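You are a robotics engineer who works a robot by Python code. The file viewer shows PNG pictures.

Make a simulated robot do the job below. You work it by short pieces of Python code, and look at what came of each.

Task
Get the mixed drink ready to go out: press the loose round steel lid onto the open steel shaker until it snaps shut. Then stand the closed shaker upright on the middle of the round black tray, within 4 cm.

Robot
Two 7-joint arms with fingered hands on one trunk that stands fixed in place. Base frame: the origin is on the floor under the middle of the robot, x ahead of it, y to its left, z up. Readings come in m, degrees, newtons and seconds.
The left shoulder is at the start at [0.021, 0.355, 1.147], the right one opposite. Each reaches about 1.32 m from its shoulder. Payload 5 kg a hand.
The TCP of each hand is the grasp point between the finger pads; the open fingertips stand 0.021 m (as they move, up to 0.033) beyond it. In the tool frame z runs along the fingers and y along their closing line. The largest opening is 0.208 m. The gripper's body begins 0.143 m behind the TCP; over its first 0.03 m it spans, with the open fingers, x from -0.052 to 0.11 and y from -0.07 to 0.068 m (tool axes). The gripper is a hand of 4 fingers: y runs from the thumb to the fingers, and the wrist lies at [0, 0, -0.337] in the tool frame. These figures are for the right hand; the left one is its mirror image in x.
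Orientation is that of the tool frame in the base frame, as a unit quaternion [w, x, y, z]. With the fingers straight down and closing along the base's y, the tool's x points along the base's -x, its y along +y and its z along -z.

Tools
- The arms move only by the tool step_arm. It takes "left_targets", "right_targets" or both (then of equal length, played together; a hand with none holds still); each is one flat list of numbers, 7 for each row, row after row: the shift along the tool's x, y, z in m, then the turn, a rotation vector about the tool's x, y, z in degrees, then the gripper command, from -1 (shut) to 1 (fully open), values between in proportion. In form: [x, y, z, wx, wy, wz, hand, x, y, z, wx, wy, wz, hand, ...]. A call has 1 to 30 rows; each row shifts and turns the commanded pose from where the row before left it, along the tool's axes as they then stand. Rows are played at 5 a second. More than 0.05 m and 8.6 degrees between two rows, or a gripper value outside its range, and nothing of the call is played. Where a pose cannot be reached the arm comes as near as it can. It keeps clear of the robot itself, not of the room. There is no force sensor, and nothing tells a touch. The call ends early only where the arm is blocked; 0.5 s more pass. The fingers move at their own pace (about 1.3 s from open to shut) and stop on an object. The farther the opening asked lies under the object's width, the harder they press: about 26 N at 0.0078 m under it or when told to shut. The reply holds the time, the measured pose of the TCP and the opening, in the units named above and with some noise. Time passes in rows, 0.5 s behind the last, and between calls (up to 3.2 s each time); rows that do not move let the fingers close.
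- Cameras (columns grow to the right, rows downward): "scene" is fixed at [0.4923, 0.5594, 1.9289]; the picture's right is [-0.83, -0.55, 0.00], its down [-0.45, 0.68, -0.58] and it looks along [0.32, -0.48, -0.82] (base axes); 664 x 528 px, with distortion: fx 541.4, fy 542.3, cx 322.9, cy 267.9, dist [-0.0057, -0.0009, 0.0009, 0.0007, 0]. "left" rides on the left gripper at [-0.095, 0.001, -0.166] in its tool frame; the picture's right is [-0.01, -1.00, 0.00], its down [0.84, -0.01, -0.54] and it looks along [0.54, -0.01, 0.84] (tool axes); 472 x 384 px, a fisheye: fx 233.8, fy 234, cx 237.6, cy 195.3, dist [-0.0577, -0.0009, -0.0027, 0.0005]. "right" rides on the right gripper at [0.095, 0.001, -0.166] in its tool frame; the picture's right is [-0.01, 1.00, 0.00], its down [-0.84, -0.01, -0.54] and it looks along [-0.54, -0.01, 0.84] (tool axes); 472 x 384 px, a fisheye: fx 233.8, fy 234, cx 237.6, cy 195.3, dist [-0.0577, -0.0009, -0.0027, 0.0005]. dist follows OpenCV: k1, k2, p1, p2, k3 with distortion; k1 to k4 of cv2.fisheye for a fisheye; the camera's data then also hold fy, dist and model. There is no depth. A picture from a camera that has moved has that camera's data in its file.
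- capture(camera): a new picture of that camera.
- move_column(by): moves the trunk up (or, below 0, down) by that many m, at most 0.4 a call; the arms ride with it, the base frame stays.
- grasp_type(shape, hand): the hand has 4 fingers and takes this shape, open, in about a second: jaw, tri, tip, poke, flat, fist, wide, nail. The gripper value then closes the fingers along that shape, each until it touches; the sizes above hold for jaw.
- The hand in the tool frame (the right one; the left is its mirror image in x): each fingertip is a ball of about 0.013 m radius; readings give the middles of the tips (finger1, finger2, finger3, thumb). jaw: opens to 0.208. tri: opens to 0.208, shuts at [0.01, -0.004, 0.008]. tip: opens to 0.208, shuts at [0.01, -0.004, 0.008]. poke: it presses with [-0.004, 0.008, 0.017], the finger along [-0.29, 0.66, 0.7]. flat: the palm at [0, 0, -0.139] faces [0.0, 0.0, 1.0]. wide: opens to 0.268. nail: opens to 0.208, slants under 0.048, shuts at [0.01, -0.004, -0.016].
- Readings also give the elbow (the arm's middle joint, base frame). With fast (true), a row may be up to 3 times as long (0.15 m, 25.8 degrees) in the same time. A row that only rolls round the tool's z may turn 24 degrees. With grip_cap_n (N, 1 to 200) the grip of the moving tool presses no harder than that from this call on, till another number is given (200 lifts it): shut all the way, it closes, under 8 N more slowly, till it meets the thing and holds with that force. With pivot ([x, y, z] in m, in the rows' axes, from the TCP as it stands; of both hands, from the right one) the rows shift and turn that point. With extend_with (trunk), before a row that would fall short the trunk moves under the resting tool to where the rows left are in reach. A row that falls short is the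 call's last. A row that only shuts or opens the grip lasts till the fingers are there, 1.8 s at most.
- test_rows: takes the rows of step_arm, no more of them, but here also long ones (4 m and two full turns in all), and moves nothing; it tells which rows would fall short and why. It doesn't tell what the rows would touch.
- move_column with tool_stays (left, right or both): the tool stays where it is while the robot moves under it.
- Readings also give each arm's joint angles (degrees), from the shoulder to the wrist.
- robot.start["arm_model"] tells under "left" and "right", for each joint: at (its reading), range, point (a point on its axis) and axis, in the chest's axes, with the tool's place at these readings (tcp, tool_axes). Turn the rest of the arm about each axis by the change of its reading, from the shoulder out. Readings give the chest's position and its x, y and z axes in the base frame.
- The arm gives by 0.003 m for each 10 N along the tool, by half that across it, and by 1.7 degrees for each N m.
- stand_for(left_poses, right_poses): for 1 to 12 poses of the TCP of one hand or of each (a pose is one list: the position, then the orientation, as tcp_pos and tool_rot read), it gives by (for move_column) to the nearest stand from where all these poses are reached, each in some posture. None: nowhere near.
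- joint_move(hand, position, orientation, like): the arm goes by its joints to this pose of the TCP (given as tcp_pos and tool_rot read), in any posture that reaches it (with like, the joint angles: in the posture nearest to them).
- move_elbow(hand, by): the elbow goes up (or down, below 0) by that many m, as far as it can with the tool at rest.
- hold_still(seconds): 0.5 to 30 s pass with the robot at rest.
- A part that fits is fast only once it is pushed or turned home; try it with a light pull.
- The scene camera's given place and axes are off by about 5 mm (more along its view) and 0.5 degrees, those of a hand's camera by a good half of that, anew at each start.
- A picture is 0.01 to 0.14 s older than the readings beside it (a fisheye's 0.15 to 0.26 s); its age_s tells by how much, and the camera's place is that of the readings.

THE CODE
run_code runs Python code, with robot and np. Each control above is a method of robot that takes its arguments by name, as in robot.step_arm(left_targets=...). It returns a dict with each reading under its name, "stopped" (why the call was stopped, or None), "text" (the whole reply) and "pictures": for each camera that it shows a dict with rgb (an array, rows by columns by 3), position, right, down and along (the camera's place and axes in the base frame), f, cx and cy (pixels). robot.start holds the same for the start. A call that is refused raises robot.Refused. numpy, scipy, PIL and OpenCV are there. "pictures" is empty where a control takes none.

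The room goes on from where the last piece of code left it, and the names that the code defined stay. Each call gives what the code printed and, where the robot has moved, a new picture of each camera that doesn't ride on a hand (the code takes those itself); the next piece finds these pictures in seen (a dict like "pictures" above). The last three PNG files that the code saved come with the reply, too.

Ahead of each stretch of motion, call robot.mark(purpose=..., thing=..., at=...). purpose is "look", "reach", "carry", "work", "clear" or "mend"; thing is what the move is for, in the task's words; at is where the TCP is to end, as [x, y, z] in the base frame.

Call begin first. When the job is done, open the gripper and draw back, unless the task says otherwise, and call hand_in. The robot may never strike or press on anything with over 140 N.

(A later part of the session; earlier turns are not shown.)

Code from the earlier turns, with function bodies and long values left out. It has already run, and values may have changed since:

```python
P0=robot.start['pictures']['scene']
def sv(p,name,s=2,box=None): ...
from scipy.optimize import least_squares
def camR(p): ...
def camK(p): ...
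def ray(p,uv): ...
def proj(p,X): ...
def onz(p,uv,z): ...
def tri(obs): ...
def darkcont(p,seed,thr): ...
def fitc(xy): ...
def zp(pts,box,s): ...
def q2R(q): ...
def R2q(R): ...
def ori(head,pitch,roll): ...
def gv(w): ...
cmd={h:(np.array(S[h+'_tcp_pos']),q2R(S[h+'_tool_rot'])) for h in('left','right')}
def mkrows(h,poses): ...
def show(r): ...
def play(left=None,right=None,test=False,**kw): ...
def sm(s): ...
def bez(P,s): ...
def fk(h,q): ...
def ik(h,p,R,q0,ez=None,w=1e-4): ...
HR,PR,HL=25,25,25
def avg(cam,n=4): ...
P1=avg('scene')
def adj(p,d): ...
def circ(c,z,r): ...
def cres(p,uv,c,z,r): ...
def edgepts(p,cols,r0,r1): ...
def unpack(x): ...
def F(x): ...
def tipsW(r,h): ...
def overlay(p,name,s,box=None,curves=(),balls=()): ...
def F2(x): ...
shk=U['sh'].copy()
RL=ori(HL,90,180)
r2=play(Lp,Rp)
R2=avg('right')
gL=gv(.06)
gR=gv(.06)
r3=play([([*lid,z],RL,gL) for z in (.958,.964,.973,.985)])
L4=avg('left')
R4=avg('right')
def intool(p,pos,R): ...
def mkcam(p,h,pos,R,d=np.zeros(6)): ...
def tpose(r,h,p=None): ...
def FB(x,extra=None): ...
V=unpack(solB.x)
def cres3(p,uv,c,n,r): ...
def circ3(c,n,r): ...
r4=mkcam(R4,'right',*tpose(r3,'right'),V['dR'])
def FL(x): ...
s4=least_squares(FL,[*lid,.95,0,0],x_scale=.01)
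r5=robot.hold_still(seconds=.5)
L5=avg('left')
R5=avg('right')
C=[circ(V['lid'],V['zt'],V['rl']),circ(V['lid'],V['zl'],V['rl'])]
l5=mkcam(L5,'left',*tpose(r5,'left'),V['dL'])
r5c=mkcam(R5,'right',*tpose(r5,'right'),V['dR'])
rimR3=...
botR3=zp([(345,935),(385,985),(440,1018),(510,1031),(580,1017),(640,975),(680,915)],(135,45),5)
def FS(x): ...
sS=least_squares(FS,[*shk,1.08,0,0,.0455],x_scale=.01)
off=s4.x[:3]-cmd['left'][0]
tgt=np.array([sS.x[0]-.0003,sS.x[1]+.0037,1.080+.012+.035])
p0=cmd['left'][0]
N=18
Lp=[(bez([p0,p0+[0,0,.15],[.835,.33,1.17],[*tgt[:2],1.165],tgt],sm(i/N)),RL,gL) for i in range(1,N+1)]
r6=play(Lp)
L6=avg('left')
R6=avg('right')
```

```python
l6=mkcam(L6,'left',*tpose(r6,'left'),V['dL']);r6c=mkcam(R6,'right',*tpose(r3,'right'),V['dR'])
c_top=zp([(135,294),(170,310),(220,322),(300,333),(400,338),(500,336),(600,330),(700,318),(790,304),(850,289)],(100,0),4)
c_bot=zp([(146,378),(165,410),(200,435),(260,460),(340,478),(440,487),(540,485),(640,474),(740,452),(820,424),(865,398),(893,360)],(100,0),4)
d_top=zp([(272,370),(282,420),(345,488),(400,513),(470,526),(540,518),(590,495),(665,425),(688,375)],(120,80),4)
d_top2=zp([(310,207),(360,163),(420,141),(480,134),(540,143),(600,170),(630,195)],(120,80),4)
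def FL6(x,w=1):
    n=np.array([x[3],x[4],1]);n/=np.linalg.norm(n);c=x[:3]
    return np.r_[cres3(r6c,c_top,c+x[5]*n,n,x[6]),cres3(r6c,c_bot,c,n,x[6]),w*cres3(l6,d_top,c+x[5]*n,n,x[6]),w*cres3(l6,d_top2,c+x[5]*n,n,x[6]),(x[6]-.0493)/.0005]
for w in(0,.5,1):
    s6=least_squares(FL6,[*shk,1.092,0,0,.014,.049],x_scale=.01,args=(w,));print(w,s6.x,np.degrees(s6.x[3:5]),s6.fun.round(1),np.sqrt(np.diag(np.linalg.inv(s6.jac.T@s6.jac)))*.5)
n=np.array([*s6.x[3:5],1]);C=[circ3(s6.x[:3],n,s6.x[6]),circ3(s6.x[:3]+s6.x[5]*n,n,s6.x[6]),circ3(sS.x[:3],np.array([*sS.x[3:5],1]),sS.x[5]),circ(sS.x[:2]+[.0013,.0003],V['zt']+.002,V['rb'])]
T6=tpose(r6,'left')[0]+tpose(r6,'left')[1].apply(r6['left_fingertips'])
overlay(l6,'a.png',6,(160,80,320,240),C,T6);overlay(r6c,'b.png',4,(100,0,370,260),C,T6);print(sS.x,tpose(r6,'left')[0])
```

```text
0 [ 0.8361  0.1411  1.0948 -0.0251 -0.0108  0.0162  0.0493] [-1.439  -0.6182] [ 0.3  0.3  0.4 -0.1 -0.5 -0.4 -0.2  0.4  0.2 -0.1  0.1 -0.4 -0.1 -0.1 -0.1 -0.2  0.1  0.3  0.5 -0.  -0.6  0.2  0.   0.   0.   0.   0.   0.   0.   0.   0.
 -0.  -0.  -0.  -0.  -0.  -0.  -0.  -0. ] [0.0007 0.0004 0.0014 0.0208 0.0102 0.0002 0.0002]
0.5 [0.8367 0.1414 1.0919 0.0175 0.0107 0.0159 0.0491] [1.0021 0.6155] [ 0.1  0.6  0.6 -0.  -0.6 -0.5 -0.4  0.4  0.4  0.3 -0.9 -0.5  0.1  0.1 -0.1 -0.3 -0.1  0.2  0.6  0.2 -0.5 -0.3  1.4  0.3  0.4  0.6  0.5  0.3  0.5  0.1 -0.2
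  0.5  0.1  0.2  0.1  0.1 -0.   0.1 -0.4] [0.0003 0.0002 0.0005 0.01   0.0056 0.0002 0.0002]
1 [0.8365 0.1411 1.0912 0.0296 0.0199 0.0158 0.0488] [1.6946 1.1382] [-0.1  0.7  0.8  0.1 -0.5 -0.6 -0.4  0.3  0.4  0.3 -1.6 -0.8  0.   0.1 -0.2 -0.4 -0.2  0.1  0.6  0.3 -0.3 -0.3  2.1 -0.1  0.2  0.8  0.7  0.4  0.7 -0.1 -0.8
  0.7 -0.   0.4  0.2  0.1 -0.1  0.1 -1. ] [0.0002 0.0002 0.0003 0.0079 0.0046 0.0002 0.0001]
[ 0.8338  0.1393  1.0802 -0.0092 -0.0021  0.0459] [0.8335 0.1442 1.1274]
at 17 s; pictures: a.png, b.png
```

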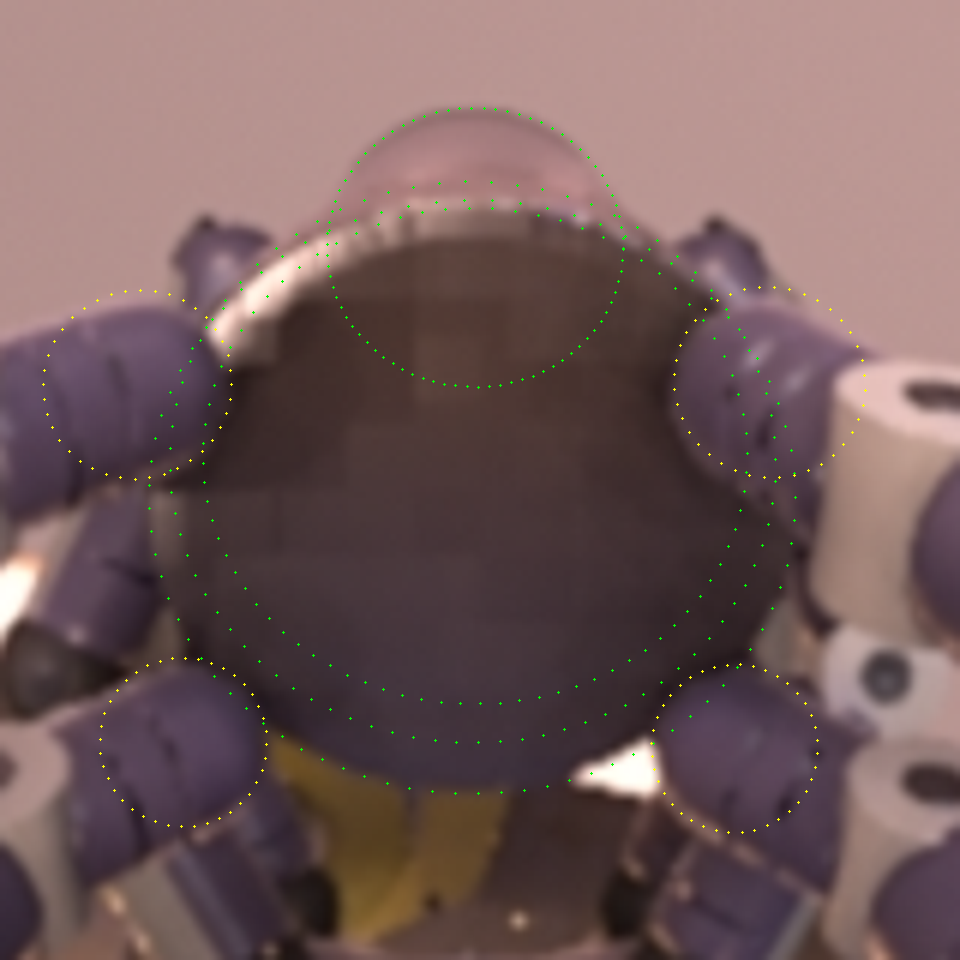

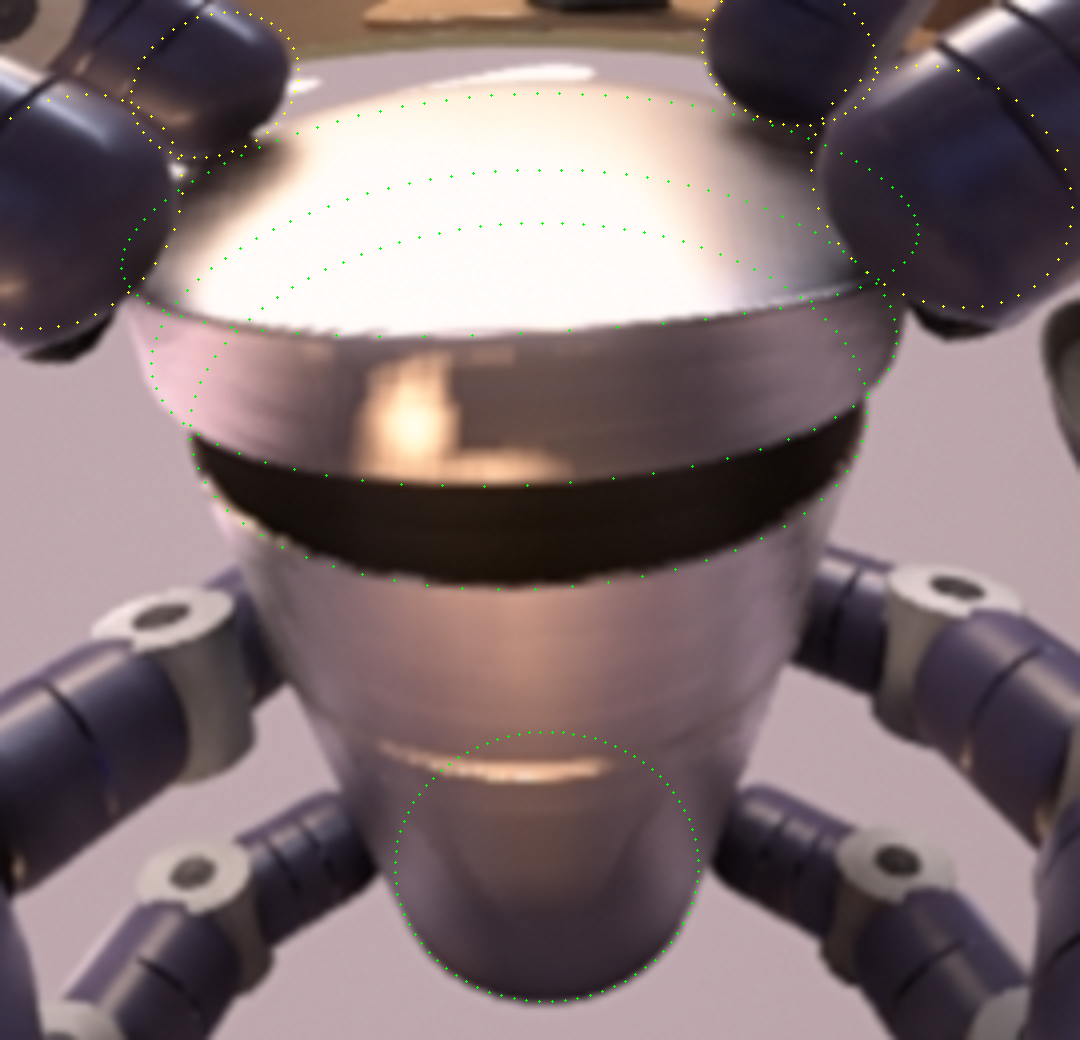

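```python
xy=cmd['left'][0][:2]+[-.0021,-.0016]
robot.mark(purpose='carry',thing='round steel lid',at=[*map(float,xy),1.105])
r7=play([([*xy,z],RL,gL) for z in (1.124,1.119,1.114,1.109,1.105)])
L7=avg('left');R7=avg('right')
sv(L7,'a.png',4,(120,80,360,290));sv(R7,'b.png',4,(100,0,370,240))
```

```text
t 18.2 stopped None
left [0.8312, 0.1409, 1.1073] err [-0.0002 -0.0005  0.0023] [-0.05  0.22  0.18] open 0.0632 
  tips [[-0.0287, 0.0419, 0.008], [0.029, 0.04, 0.0068], [0.0294, -0.0451, 0.0077], [-0.0306, -0.0434, 0.0068]] 
  q [117.1, 13.4, -104.3, 58.8, -63.6, 97.4, -21.4] elbow [0.4703, 0.4401, 1.3672]
right [0.8304, 0.1365, 0.9913] err [-0.0001 -0.0016 -0.0007] [ 0.05 -0.24 -0.28] open 0.076 
  tips [[0.0288, 0.0488, 0.0071], [-0.029, 0.0471, 0.0066], [-0.029, -0.0489, 0.0082], [0.0306, -0.0509, 0.0074]] 
  q [115.6, 9.5, -118.8, 106.6, -148.4, 53.4, 17.7] elbow [0.4877, -0.4091, 1.3497]
at 18 s; pictures: scene, a.png, b.png
```

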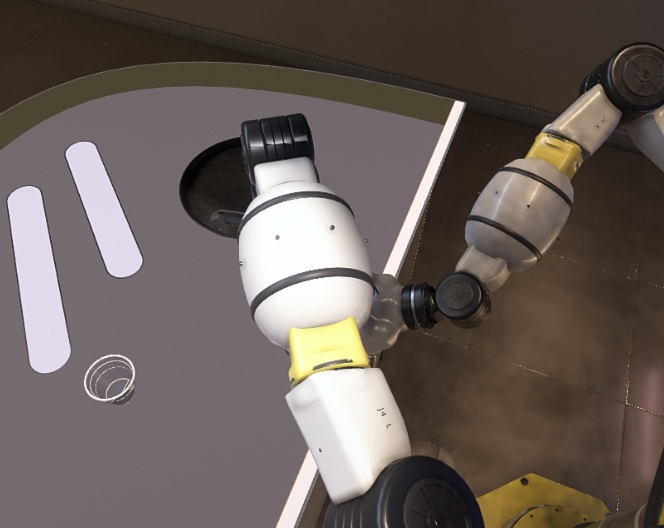

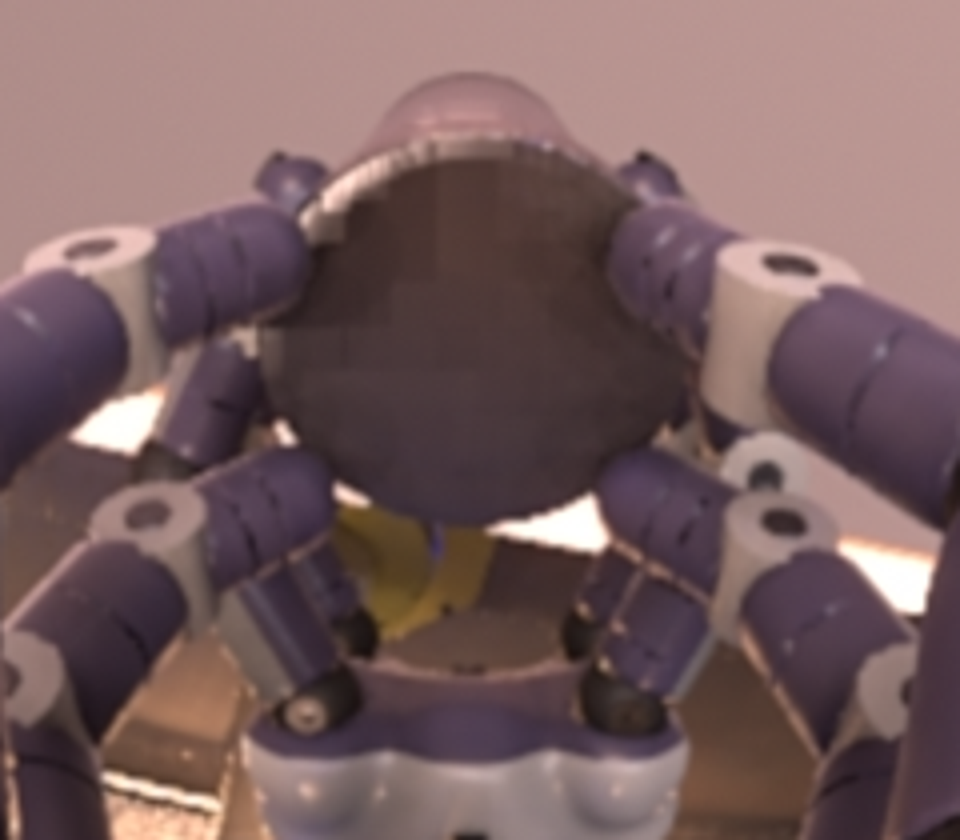

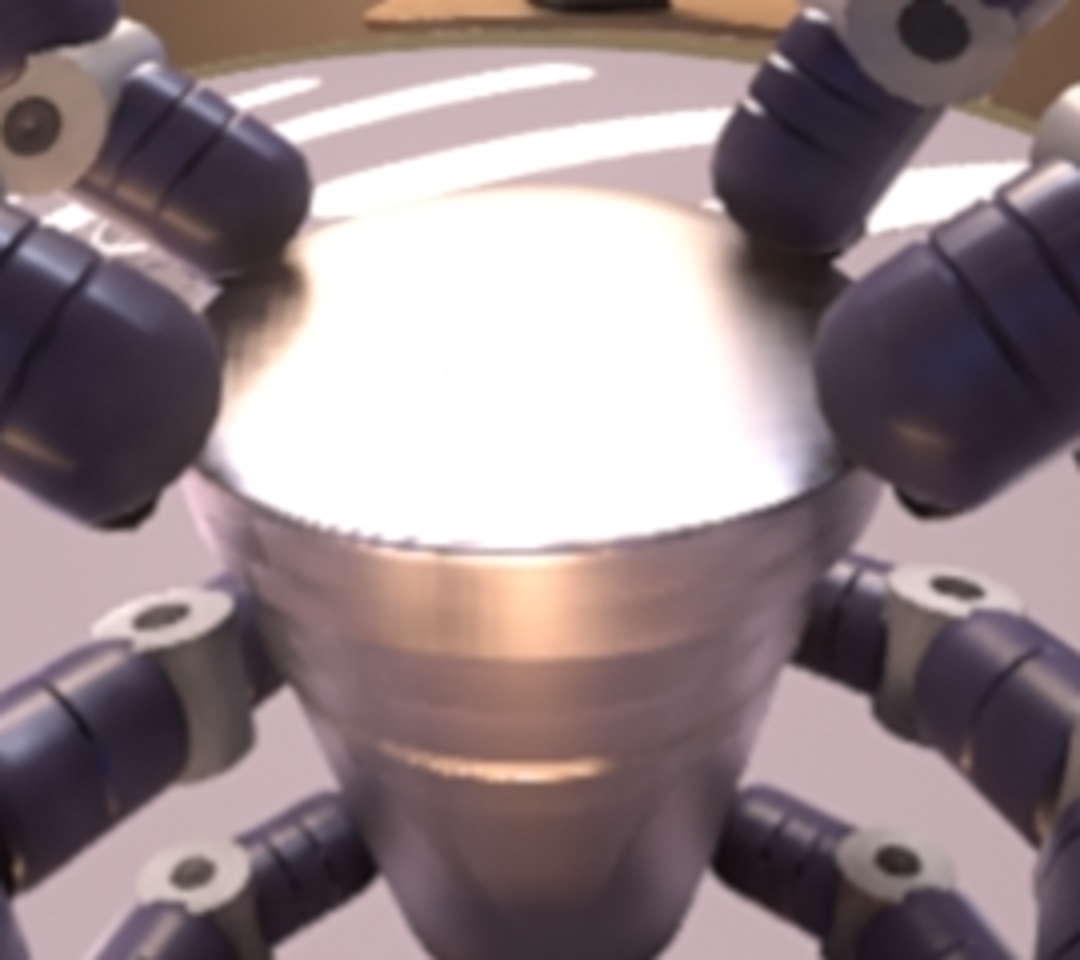

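```python
robot.mark(purpose='work',thing='round steel lid: press onto the shaker',at=[*map(float,xy),1.101])
r8=play([([*xy,z],RL,gL) for z in (1.102,1.099,1.096,1.093)])
L8=avg('left');R8=avg('right')
def prof(p,c0=228,c1=238):
    return p['rgb'][:,c0:c1].astype(float).mean((1,2))
for p in(R7,R8): print(prof(p)[130:178].round(0))
sv(L8,'a.png',4,(120,80,360,290));sv(R8,'b.png',4,(100,0,370,240))
```

```text
t 19.4 stopped None
left [0.831, 0.1409, 1.1025] err [-0.0004 -0.0005  0.0095] [0.11 0.02 0.04] open 0.0634 
  tips [[-0.029, 0.0417, 0.0068], [0.029, 0.04, 0.0068], [0.0294, -0.0451, 0.0077], [-0.0302, -0.0422, 0.0072]] 
  q [116.9, 13.9, -104.3, 59.9, -64.0, 96.8, -20.8] elbow [0.4737, 0.443, 1.3698]
right [0.8304, 0.1365, 0.9912] err [-0.0001 -0.0016 -0.0008] [ 0.14 -0.22 -0.22] open 0.076 
  tips [[0.0289, 0.0484, 0.0082], [-0.029, 0.0471, 0.0066], [-0.029, -0.0489, 0.0082], [0.0306, -0.0509, 0.0074]] 
  q [115.5, 9.5, -118.8, 106.5, -148.4, 53.3, 17.7] elbow [0.4861, -0.4084, 1.3486]
[255. 255. 255. 255. 255. 254. 238. 194. 199. 244. 246. 234. 221. 218. 219. 219. 218. 217. 215. 215. 214. 213. 213. 211. 209. 207. 207. 206. 205. 204. 202.
 201. 200. 194. 175. 153. 140. 137. 137. 135. 133. 131. 129. 127. 126. 125. 124. 124.]
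[255. 255. 255. 255. 255. 255. 255. 255. 254. 255. 255. 255. 254. 255. 255. 243. 206. 168. 168. 211. 230. 220. 211. 207. 207. 207. 206. 205. 203. 201. 200.
 198. 196. 195. 194. 193. 191. 190. 189. 188. 189. 185. 168. 143. 125. 119. 118. 117.]
at 19 s; pictures: scene, a.png, b.png
```

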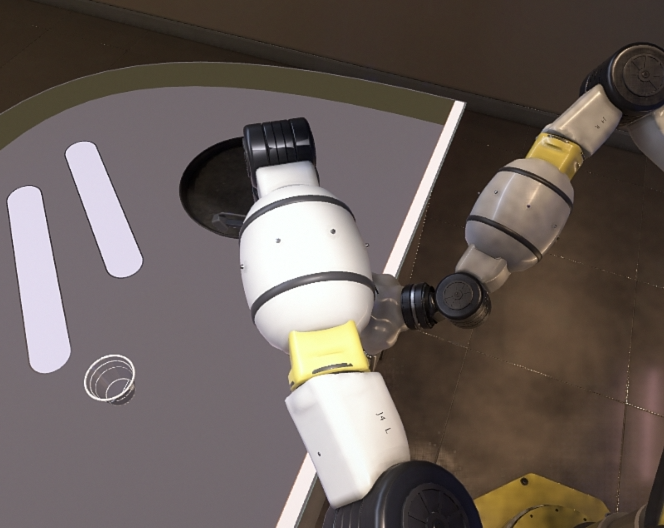

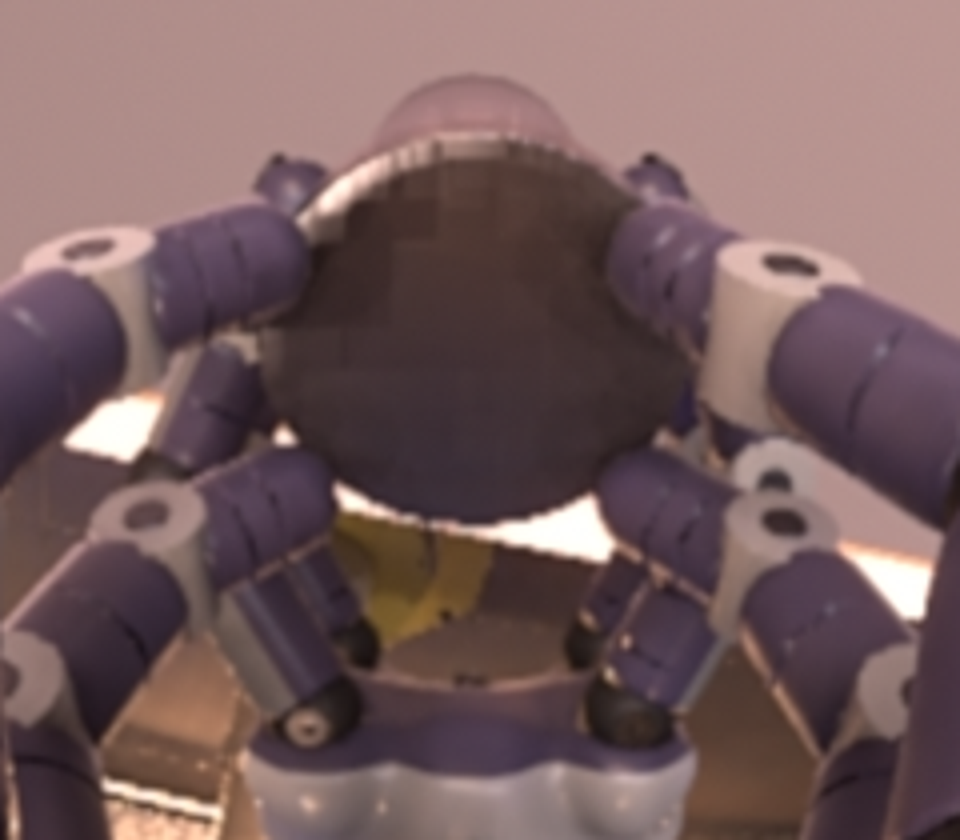

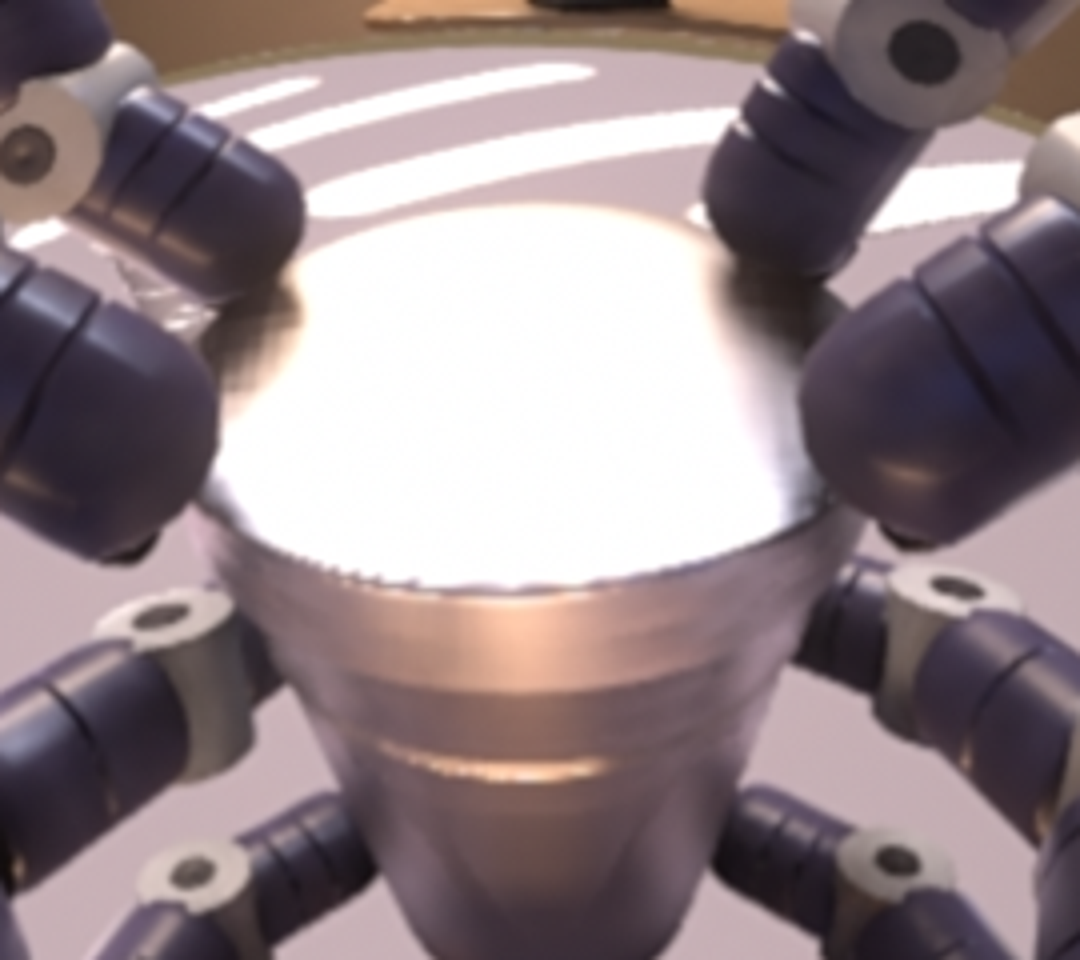

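```python
r9=play([([*xy,z],RL,gL) for z in (1.090,1.087,1.085)])
L9=avg('left');R9=avg('right')
for p in(R8,R9): print(prof(p)[140:178].round(0))
e_top=zp([(205,503),(250,537),(320,568),(420,588),(520,593),(620,583),(720,559),(790,528),(830,498)],(100,0),4)
e_bot=zp([(300,645),(370,675),(450,691),(520,694),(600,688),(680,670),(750,640)],(100,0),4)
def FE(x):
    n=np.array([0,0,1.]);c=x[:3]
    return np.r_[cres3(r6c,e_top,c+.016*n,n,.0493),cres3(r6c,e_bot,c,n,.0493)]
se=least_squares(FE,[*shk,1.07],x_scale=.01);print(se.x,se.fun.round(1))
sv(R9,'b.png',4,(100,0,370,240))
```

```text
t 20.4 stopped None
left [0.831, 0.1407, 1.1021] err [-0.0004 -0.0007  0.0171] [ 0.25 -0.06  0.04] open 0.0635 
  tips [[-0.0297, 0.0428, 0.0071], [0.029, 0.04, 0.0068], [0.0285, -0.0441, 0.0082], [-0.0302, -0.0422, 0.0072]] 
  q [116.8, 14.0, -104.2, 59.9, -64.1, 96.6, -20.8] elbow [0.4759, 0.4437, 1.3655]
right [0.8303, 0.1364, 0.9913] err [-0.0002 -0.0017 -0.0007] [ 0.14 -0.22 -0.22] open 0.076 
  tips [[0.0289, 0.0484, 0.0082], [-0.0304, 0.048, 0.0071], [-0.029, -0.0489, 0.0082], [0.0306, -0.0509, 0.0074]] 
  q [115.5, 9.5, -118.8, 106.4, -148.4, 53.3, 17.7] elbow [0.4882, -0.4087, 1.35]
[255. 255. 254. 255. 255. 243. 206. 168. 168. 211. 230. 220. 211. 207. 207. 207. 206. 205. 203. 201. 200. 198. 196. 195. 194. 193. 191. 190. 189. 188. 189.
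 185. 168. 143. 125. 119. 118. 117.]
[250. 250. 249. 249. 246. 225. 187. 152. 161. 200. 217. 207. 198. 195. 194. 193. 192. 190. 189. 188. 187. 185. 183. 182. 181. 180. 178. 177. 176. 176. 176.
 170. 153. 129. 114. 109. 109. 108.]
[0.8364 0.1409 1.0637] [ 0.6  0.7  0.2  0.1 -0.1  0.2  0.3  0.6  1.2  0.  -0.5 -0.6 -0.5 -0.6 -0.7 -0.5]
at 20 s; pictures: scene, b.png
```

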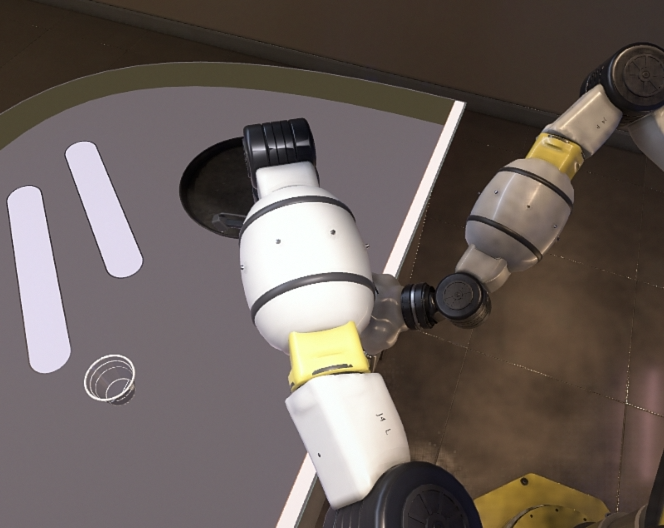

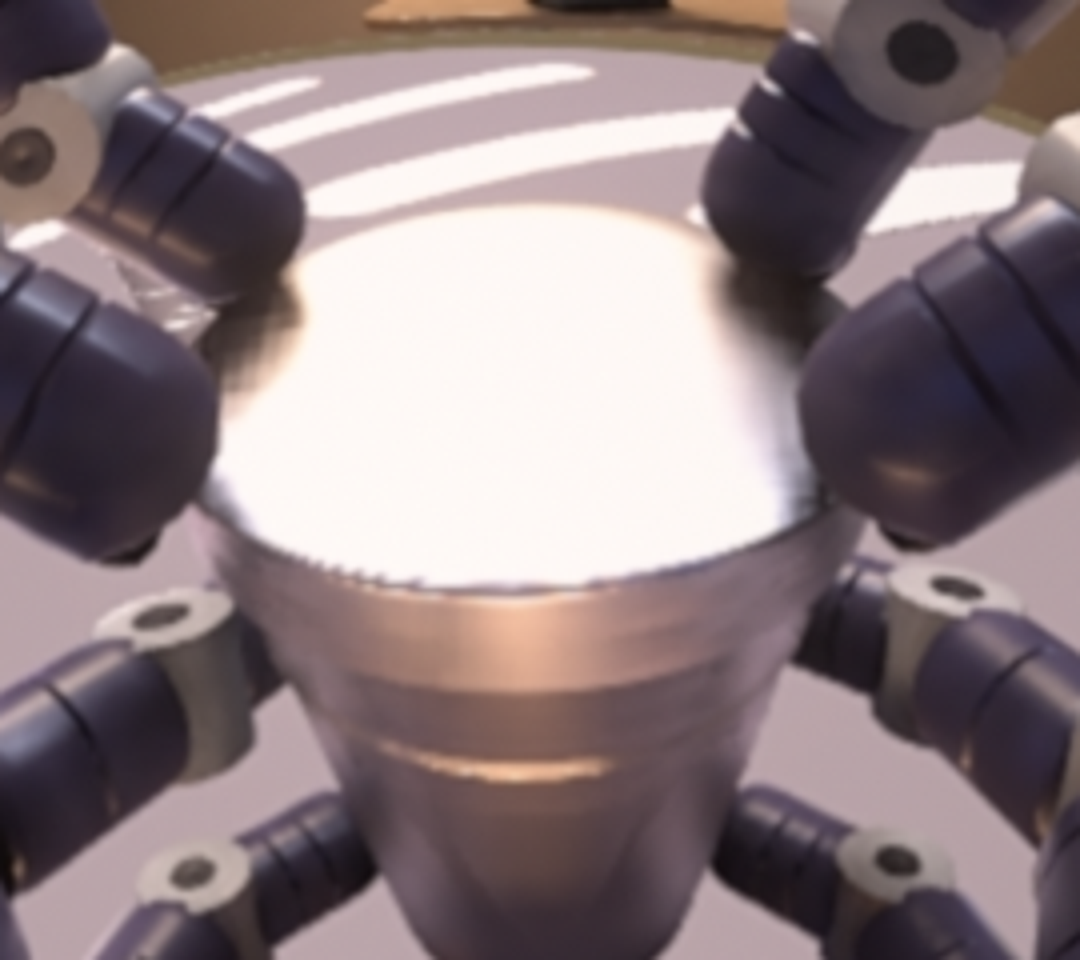

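```python
robot.mark(purpose='work',thing='round steel lid: light pull to try the snap',at=[*map(float,xy),1.105])
r10=play([([*xy,z],RL,gL) for z in (1.091,1.098,1.102,1.1048)])
L10=avg('left');R10=avg('right')
for p in(R9,R10): print(prof(p)[136:178].round(0))
sv(R10,'b.png',4,(100,0,370,240))
```

```text
t 21.6 stopped None
left [0.8303, 0.1424, 1.1026] err [-0.0011  0.001  -0.0022] [-0.02  0.11  0.18] open 0.0629 
  tips [[-0.029, 0.0431, 0.0078], [0.029, 0.04, 0.0068], [0.0285, -0.0441, 0.0082], [-0.0302, -0.0422, 0.0072]] 
  q [116.9, 13.8, -104.0, 59.6, -64.1, 97.1, -20.9] elbow [0.4766, 0.4425, 1.3682]
right [0.8308, 0.1376, 0.9936] err [ 0.0003 -0.0005  0.0016] [-0.02 -0.51 -0.29] open 0.076 
  tips [[0.0285, 0.0492, 0.0077], [-0.0292, 0.0469, 0.0076], [-0.029, -0.0489, 0.0082], [0.0306, -0.0509, 0.0074]] 
  q [115.7, 9.5, -118.7, 106.6, -148.2, 53.3, 17.6] elbow [0.4873, -0.4035, 1.3494]
[250. 250. 250. 250. 250. 250. 249. 249. 246. 225. 187. 152. 161. 200. 217. 207. 198. 195. 194. 193. 192. 190. 189. 188. 187. 185. 183. 182. 181. 180. 178.
 177. 176. 176. 176. 170. 153. 129. 114. 109. 109. 108.]
[251. 251. 251. 251. 251. 251. 251. 251. 251. 241. 199. 171. 208. 226. 218. 203. 197. 197. 197. 196. 195. 193. 192. 190. 188. 186. 185. 184. 183. 182. 180.
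 179. 178. 178. 178. 169. 149. 125. 116. 114. 114. 113.]
at 22 s; pictures: scene, b.png
```

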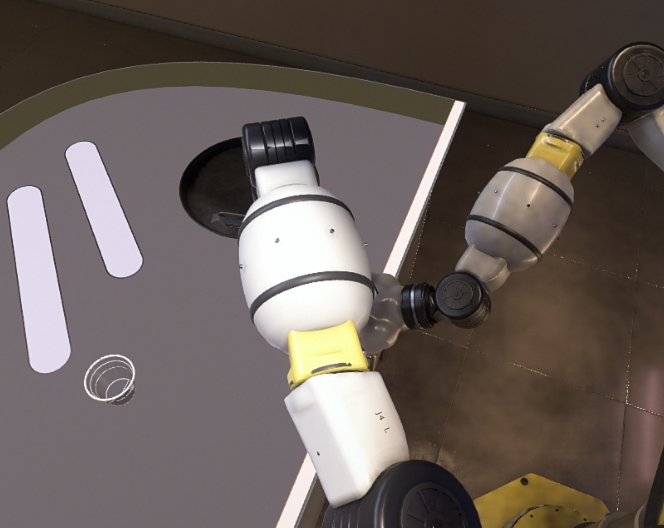

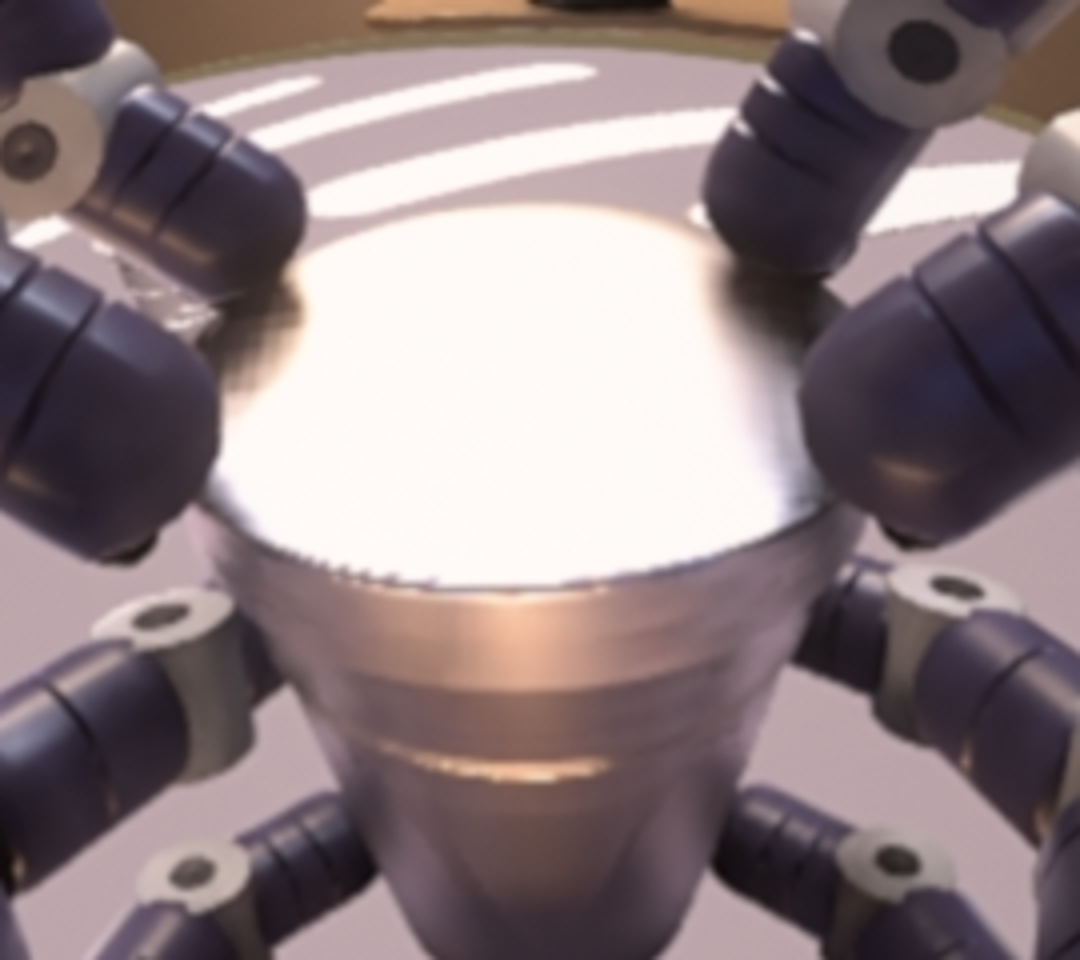

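```python
g=np.clip(P1['rgb'].astype(float)*3.5,0,255).astype(np.uint8);sv({'rgb':g},'a.png',6,(165,120,335,260))
g=np.clip(R2['rgb'].astype(float)*2.5,0,255).astype(np.uint8);sv({'rgb':g},'b.png',7,(350,65,472,205))
HT=11;hT=np.array([np.cos(np.radians(HT)),np.sin(np.radians(HT))])
trc=V['tr'];fin=np.array([*(trc-0.0045*hT),.996])
N=26;pl=cmd['left'][0].copy();pr=cmd['right'][0].copy()
Lp=[];Rp=[]
park=np.array([.72,.36,1.22])
for i in range(1,N+1):
    sl=sm((i-1)/13);sr=sm((i-4)/(N-4))
    Lp.append((bez([pl,pl+[0,0,.11],[.82,.26,1.23],park],sl),RL,gv(.11 if i==1 else .11+.04*sl)))
    Rp.append((bez([pr,pr+[0,0,.09],[.98,.02,1.075],[*fin[:2],1.10],fin+[0,0,.012]],sr),ori(HR+(HT-HR)*sm((sr-.1)/.8),PR,0),gR))
print(np.c_[np.array([p[0] for p in Lp]),np.array([p[0] for p in Rp])])
t=play(Lp,Rp,test=True)
```

```text
[[ 0.8314  0.1414  1.1048  0.8305  0.1381  0.992 ]
 [ 0.8313  0.1415  1.1103  0.8305  0.1381  0.992 ]
 [ 0.8312  0.1428  1.1247  0.8305  0.1381  0.992 ]
 [ 0.8305  0.1476  1.1444  0.8305  0.1381  0.992 ]
 [ 0.8287  0.158   1.1656  0.8306  0.1381  0.9941]
 [ 0.8249  0.1752  1.1852  0.831   0.1377  1.0001]
 [ 0.818   0.1992  1.2012  0.8328  0.1363  1.0088]
 [ 0.8074  0.2282  1.2124  0.837   0.1329  1.0193]
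 [ 0.7928  0.2599  1.2192  0.8449  0.1266  1.0304]
 [ 0.7751  0.291   1.2221  0.8574  0.1164  1.0412]
 [ 0.7559  0.3188  1.2225  0.875   0.102   1.051 ]
 [ 0.7381  0.3407  1.2216  0.8977  0.0832  1.0594]
 [ 0.725   0.3549  1.2205  0.925   0.0604  1.066 ]
 [ 0.72    0.36    1.22    0.9558  0.0343  1.0708]
 [ 0.72    0.36    1.22    0.9888  0.0062  1.0736]
 [ 0.72    0.36    1.22    1.0221 -0.0225  1.0743]
 [ 0.72    0.36    1.22    1.054  -0.0502  1.0728]
 [ 0.72    0.36    1.22    1.0829 -0.0756  1.0691]
 [ 0.72    0.36    1.22    1.1075 -0.0973  1.0631]
 [ 0.72    0.36    1.22    1.1269 -0.1146  1.0551]
 [ 0.72    0.36    1.22    1.1409 -0.1272  1.0455]
 [ 0.72    0.36    1.22    1.15   -0.1353  1.0351]
 [ 0.72    0.36    1.22    1.1549 -0.1398  1.0249]
 [ 0.72    0.36    1.22    1.1569 -0.1416  1.0162]
 [ 0.72    0.36    1.22    1.1575 -0.1421  1.0102]
 [ 0.72    0.36    1.22    1.1575 -0.1422  1.008 ]]
left 26 0.035976163647154696 0.0
right 26 0.044001293601267505 1.7676512832183164
every row is in reach
left fingertips at the last pose, as now bent (base frame): [[0.728, 0.412, 1.213], [0.677, 0.384, 1.214], [0.712, 0.308, 1.213], [0.765, 0.335, 1.214]]
right fingertips at the last pose, as now bent (base frame): [[1.185, -0.187, 1.032], [1.161, -0.19, 0.979], [1.143, -0.096, 0.979], [1.167, -0.089, 1.032]]
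at 22 s; pictures: scene, a.png, b.png
```

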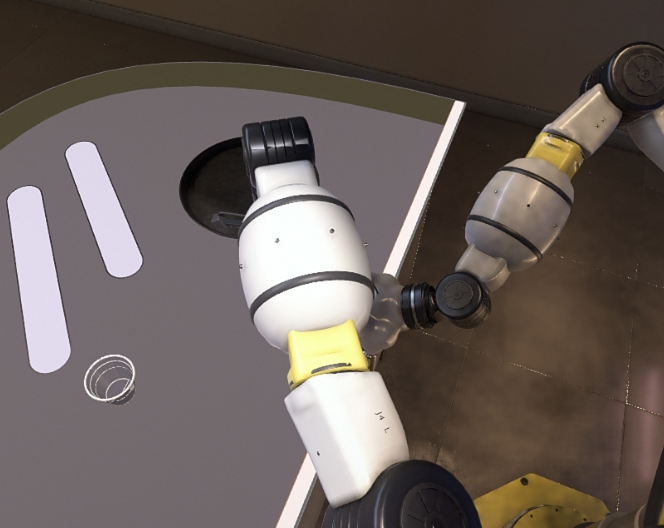

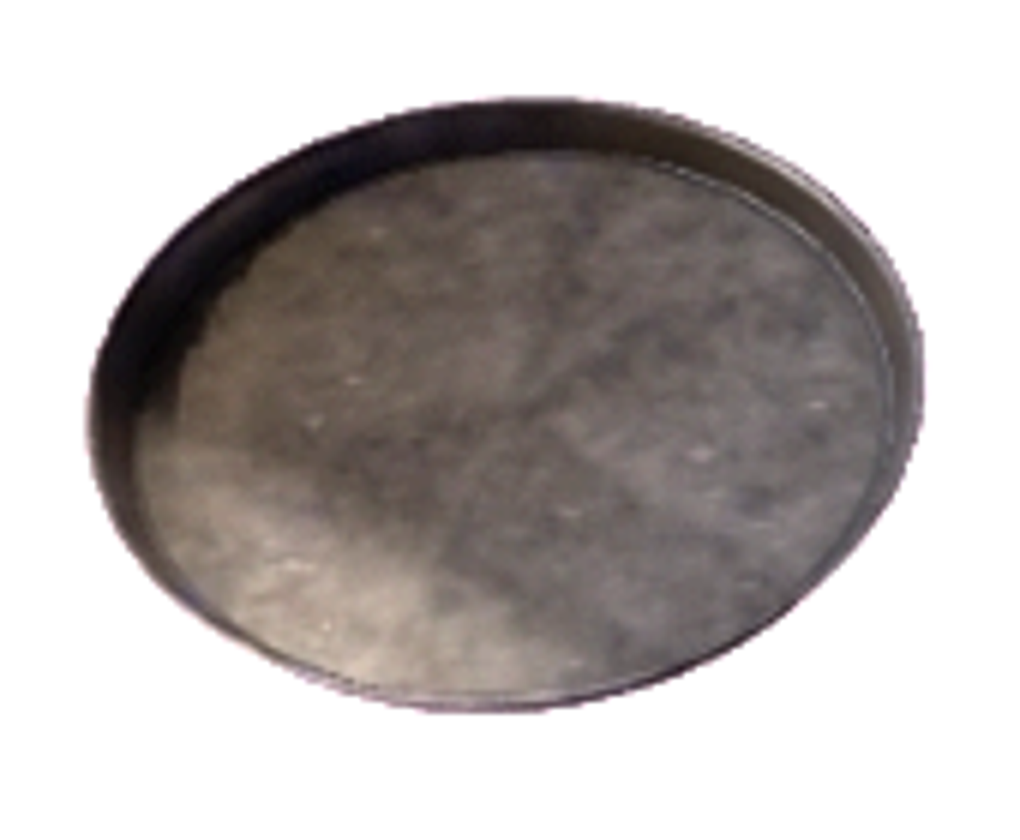

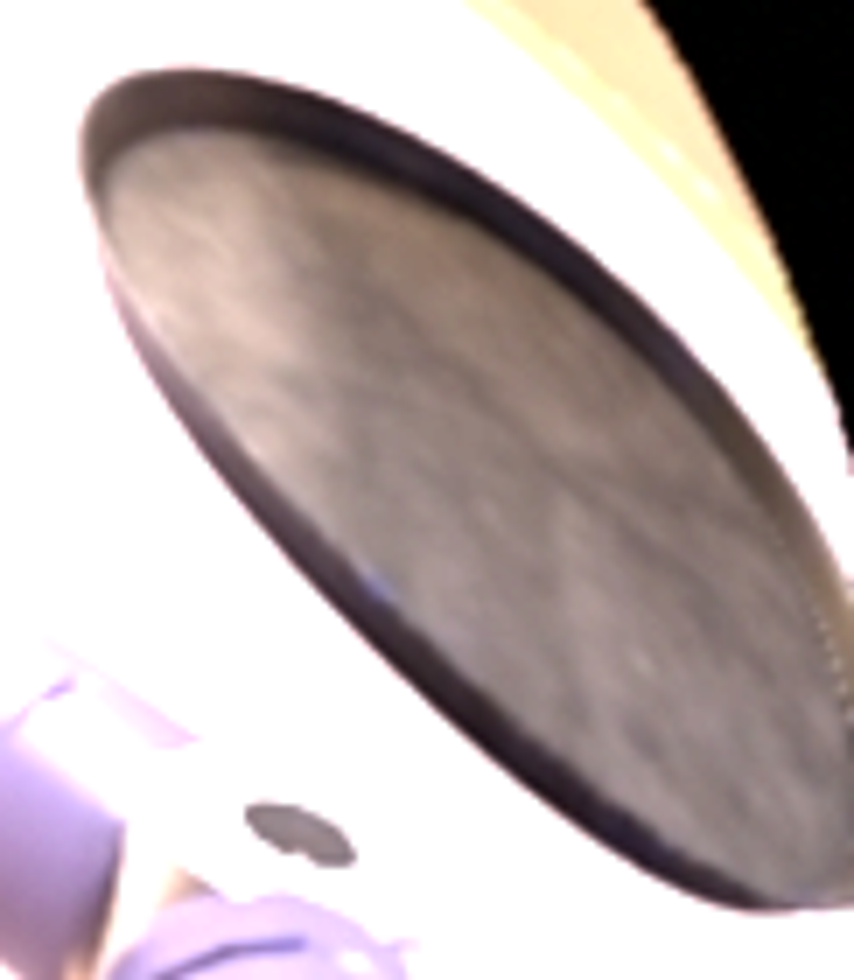

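```python
fl=zp([(135,450),(150,540),(400,166),(520,149),(650,163),(760,208),(845,280),(888,370),(880,460),(835,550)],(165,120),6)
sA=adj(P0,V['dS']);r2c=mkcam(R2,'right',*tpose(r2,'right'),V['dR'])
fl2=zp([(105,180),(140,140),(210,128),(300,145),(400,188),(520,255),(640,360),(740,475),(810,600)],(350,65),7)
sf=least_squares(lambda x:np.r_[cres(sA,fl,x[:2],x[2],x[3]),cres(r2c,fl2,x[:2],x[2],x[3])],[*trc,.935,.16],x_scale=.01);print(sf.x,sf.fun.round(1))
N=11
Lp=[(bez([pl,pl+[0,0,.11],[.82,.26,1.23],park],sm((i-1)/(N-1))),RL,gv(.10 if i==1 else .10+.06*sm((i-1)/(N-1)))) for i in range(1,N+1)]
Lp[0]=(pl-[0,0,.001],RL,gv(.10))
robot.mark(purpose='clear',thing='round steel lid',at=[float(v) for v in park])
r11=play(Lp)
R11=avg('right');print(prof(R11)[136:178].round(0))
sv(R11,'b.png',4,(100,0,370,270));sv(seen['scene'],'c.png',1)
```

```text
[ 1.1612 -0.1394  0.938   0.158 ] [ 0.6 -0.6 -0.3 -0.1  0.1  0.4  0.1 -0.4  0.3  0.1  0.1 -0.2 -0.   0.3  0.8 -0.  -0.  -0.6 -0.5]
t 24.9 stopped None
left [0.7201, 0.3596, 1.2216] err [ 0.0001 -0.0004  0.0016] [0.34 0.07 0.18] open 0.1572 
  tips [[-0.0287, 0.0939, 0.0091], [0.0293, 0.0933, 0.0097], [0.0296, -0.0927, 0.0079], [-0.0301, -0.0912, 0.0091]] 
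  q [128.4, 36.9, -102.9, 77.7, -62.3, 106.5, -23.7] elbow [0.3643, 0.6319, 1.408]
right [0.8301, 0.1372, 0.9922] err [-0.0004 -0.0009  0.0002] [-0.02 -0.51 -0.29] open 0.0763 
  tips [[0.0285, 0.0492, 0.0077], [-0.0292, 0.0469, 0.0076], [-0.029, -0.0489, 0.0082], [0.0306, -0.0509, 0.0074]] 
  q [115.6, 9.5, -118.8, 106.6, -148.3, 53.4, 17.6] elbow [0.4873, -0.4035, 1.3494]
[254. 254. 254. 254. 253. 254. 253. 254. 254. 253. 251. 230. 182. 202. 230. 226. 209. 199. 198. 197. 196. 194. 192. 190. 188. 186. 185. 184. 183. 181. 180.
 179. 178. 177. 177. 176. 169. 154. 133. 123. 122. 122.]
at 25 s; pictures: scene, b.png, c.png
```

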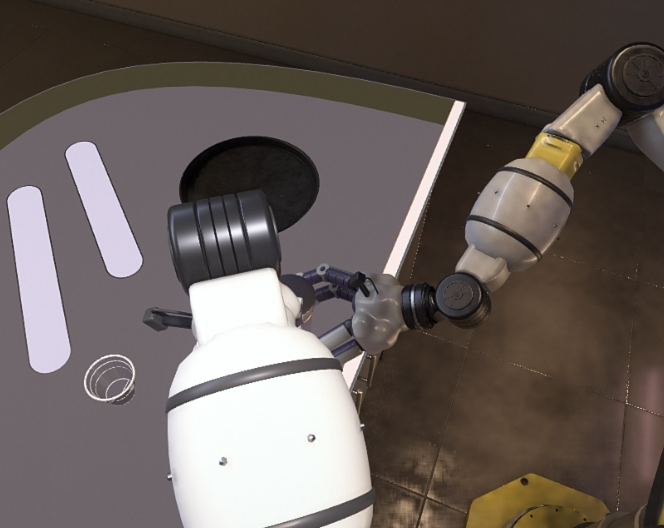

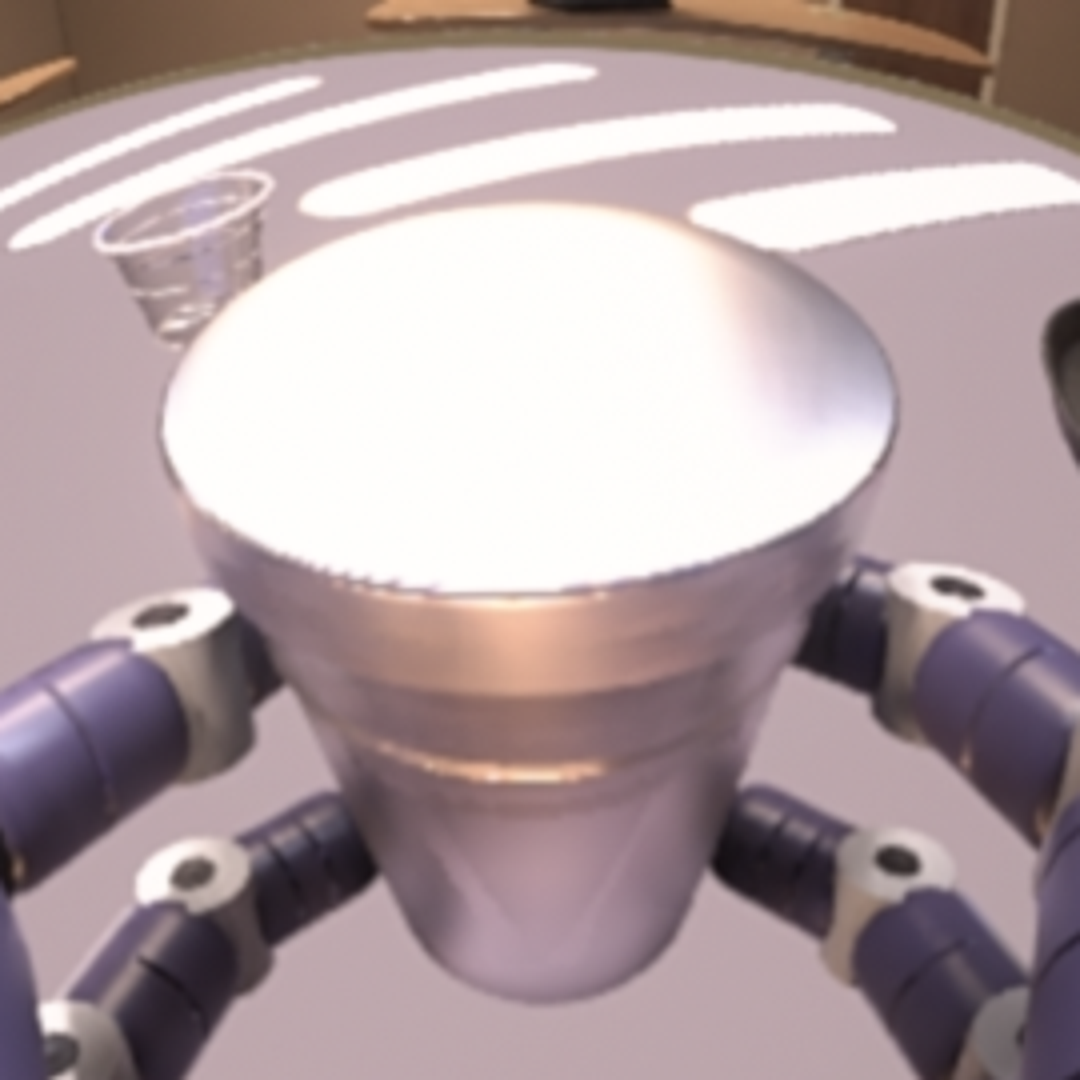

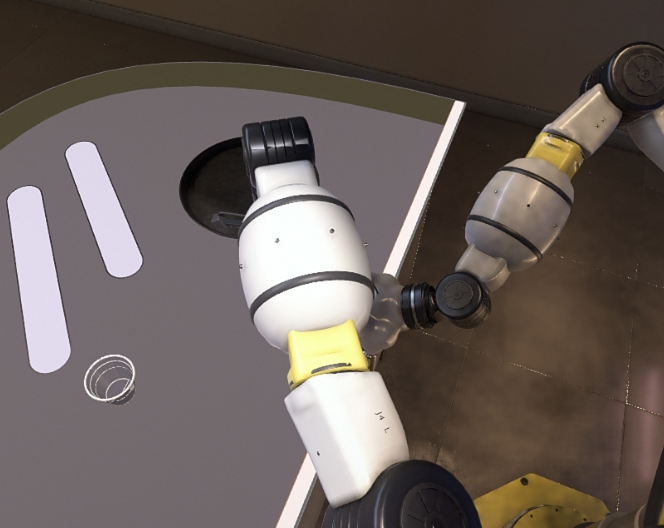

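```python
trc=np.array([1.1615,-.1402]);fin=np.array([*(trc-0.0045*hT),.9955])
N=24;pr=cmd['right'][0].copy();Rp=[]
for i in range(1,N+1):
    sr=sm(i/N)
    Rp.append((bez([pr,pr+[0,0,.09],[.98,.02,1.075],[*fin[:2],1.09],fin],sr),ori(HR+(HT-HR)*sm((sr-.1)/.8),PR,0),gR))
t=play(None,Rp,test=True)
if 'fall short' not in t['text']:
    robot.mark(purpose='carry',thing='closed shaker to the middle of the round black tray',at=[float(v) for v in fin])
    r12=play(None,Rp)
    R12=avg('right');print(prof(R12)[136:178].round(0));sv(R12,'b.png',2.5)
```

```text
right 24 0.04025919015761981 1.6235683203909055
every row is in reach
right fingertips at the last pose, as now bent (base frame): [[1.185, -0.186, 1.02], [1.16, -0.189, 0.967], [1.143, -0.095, 0.967], [1.167, -0.088, 1.02]]
t 30.1 stopped None
left [0.7201, 0.361, 1.2215] err [0.0001 0.001  0.0015] [0.09 0.14 0.04] open 0.1572 
  tips [[-0.0287, 0.0939, 0.0091], [0.0293, 0.0933, 0.0097], [0.0296, -0.0927, 0.0079], [-0.0301, -0.0912, 0.0091]] 
  q [128.9, 36.4, -103.8, 77.1, -61.7, 106.5, -24.1] elbow [0.3654, 0.6273, 1.4091]
right [1.1575, -0.1419, 0.9965] err [ 0.0004 -0.0008  0.001 ] [-0.01  0.31  0.08] open 0.0761 
  tips [[0.0285, 0.0492, 0.0077], [-0.0291, 0.0486, 0.0065], [-0.0284, -0.0495, 0.0064], [0.0306, -0.0509, 0.0074]] 
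  q [108.2, 17.0, -125.1, 69.0, -135.7, 28.8, -4.0] elbow [0.4971, -0.4763, 1.2776]
[250. 250. 250. 250. 250. 250. 250. 250. 250. 250. 250. 250. 237. 180. 134. 130. 128. 120. 113. 109. 106. 102.  98.  94.  91.  88.  87.  91.  98. 100.  99.
  96.  94.  92.  89.  87.  84.  82.  78.  68.  56.  48.]
at 30 s; pictures: scene, b.png
```

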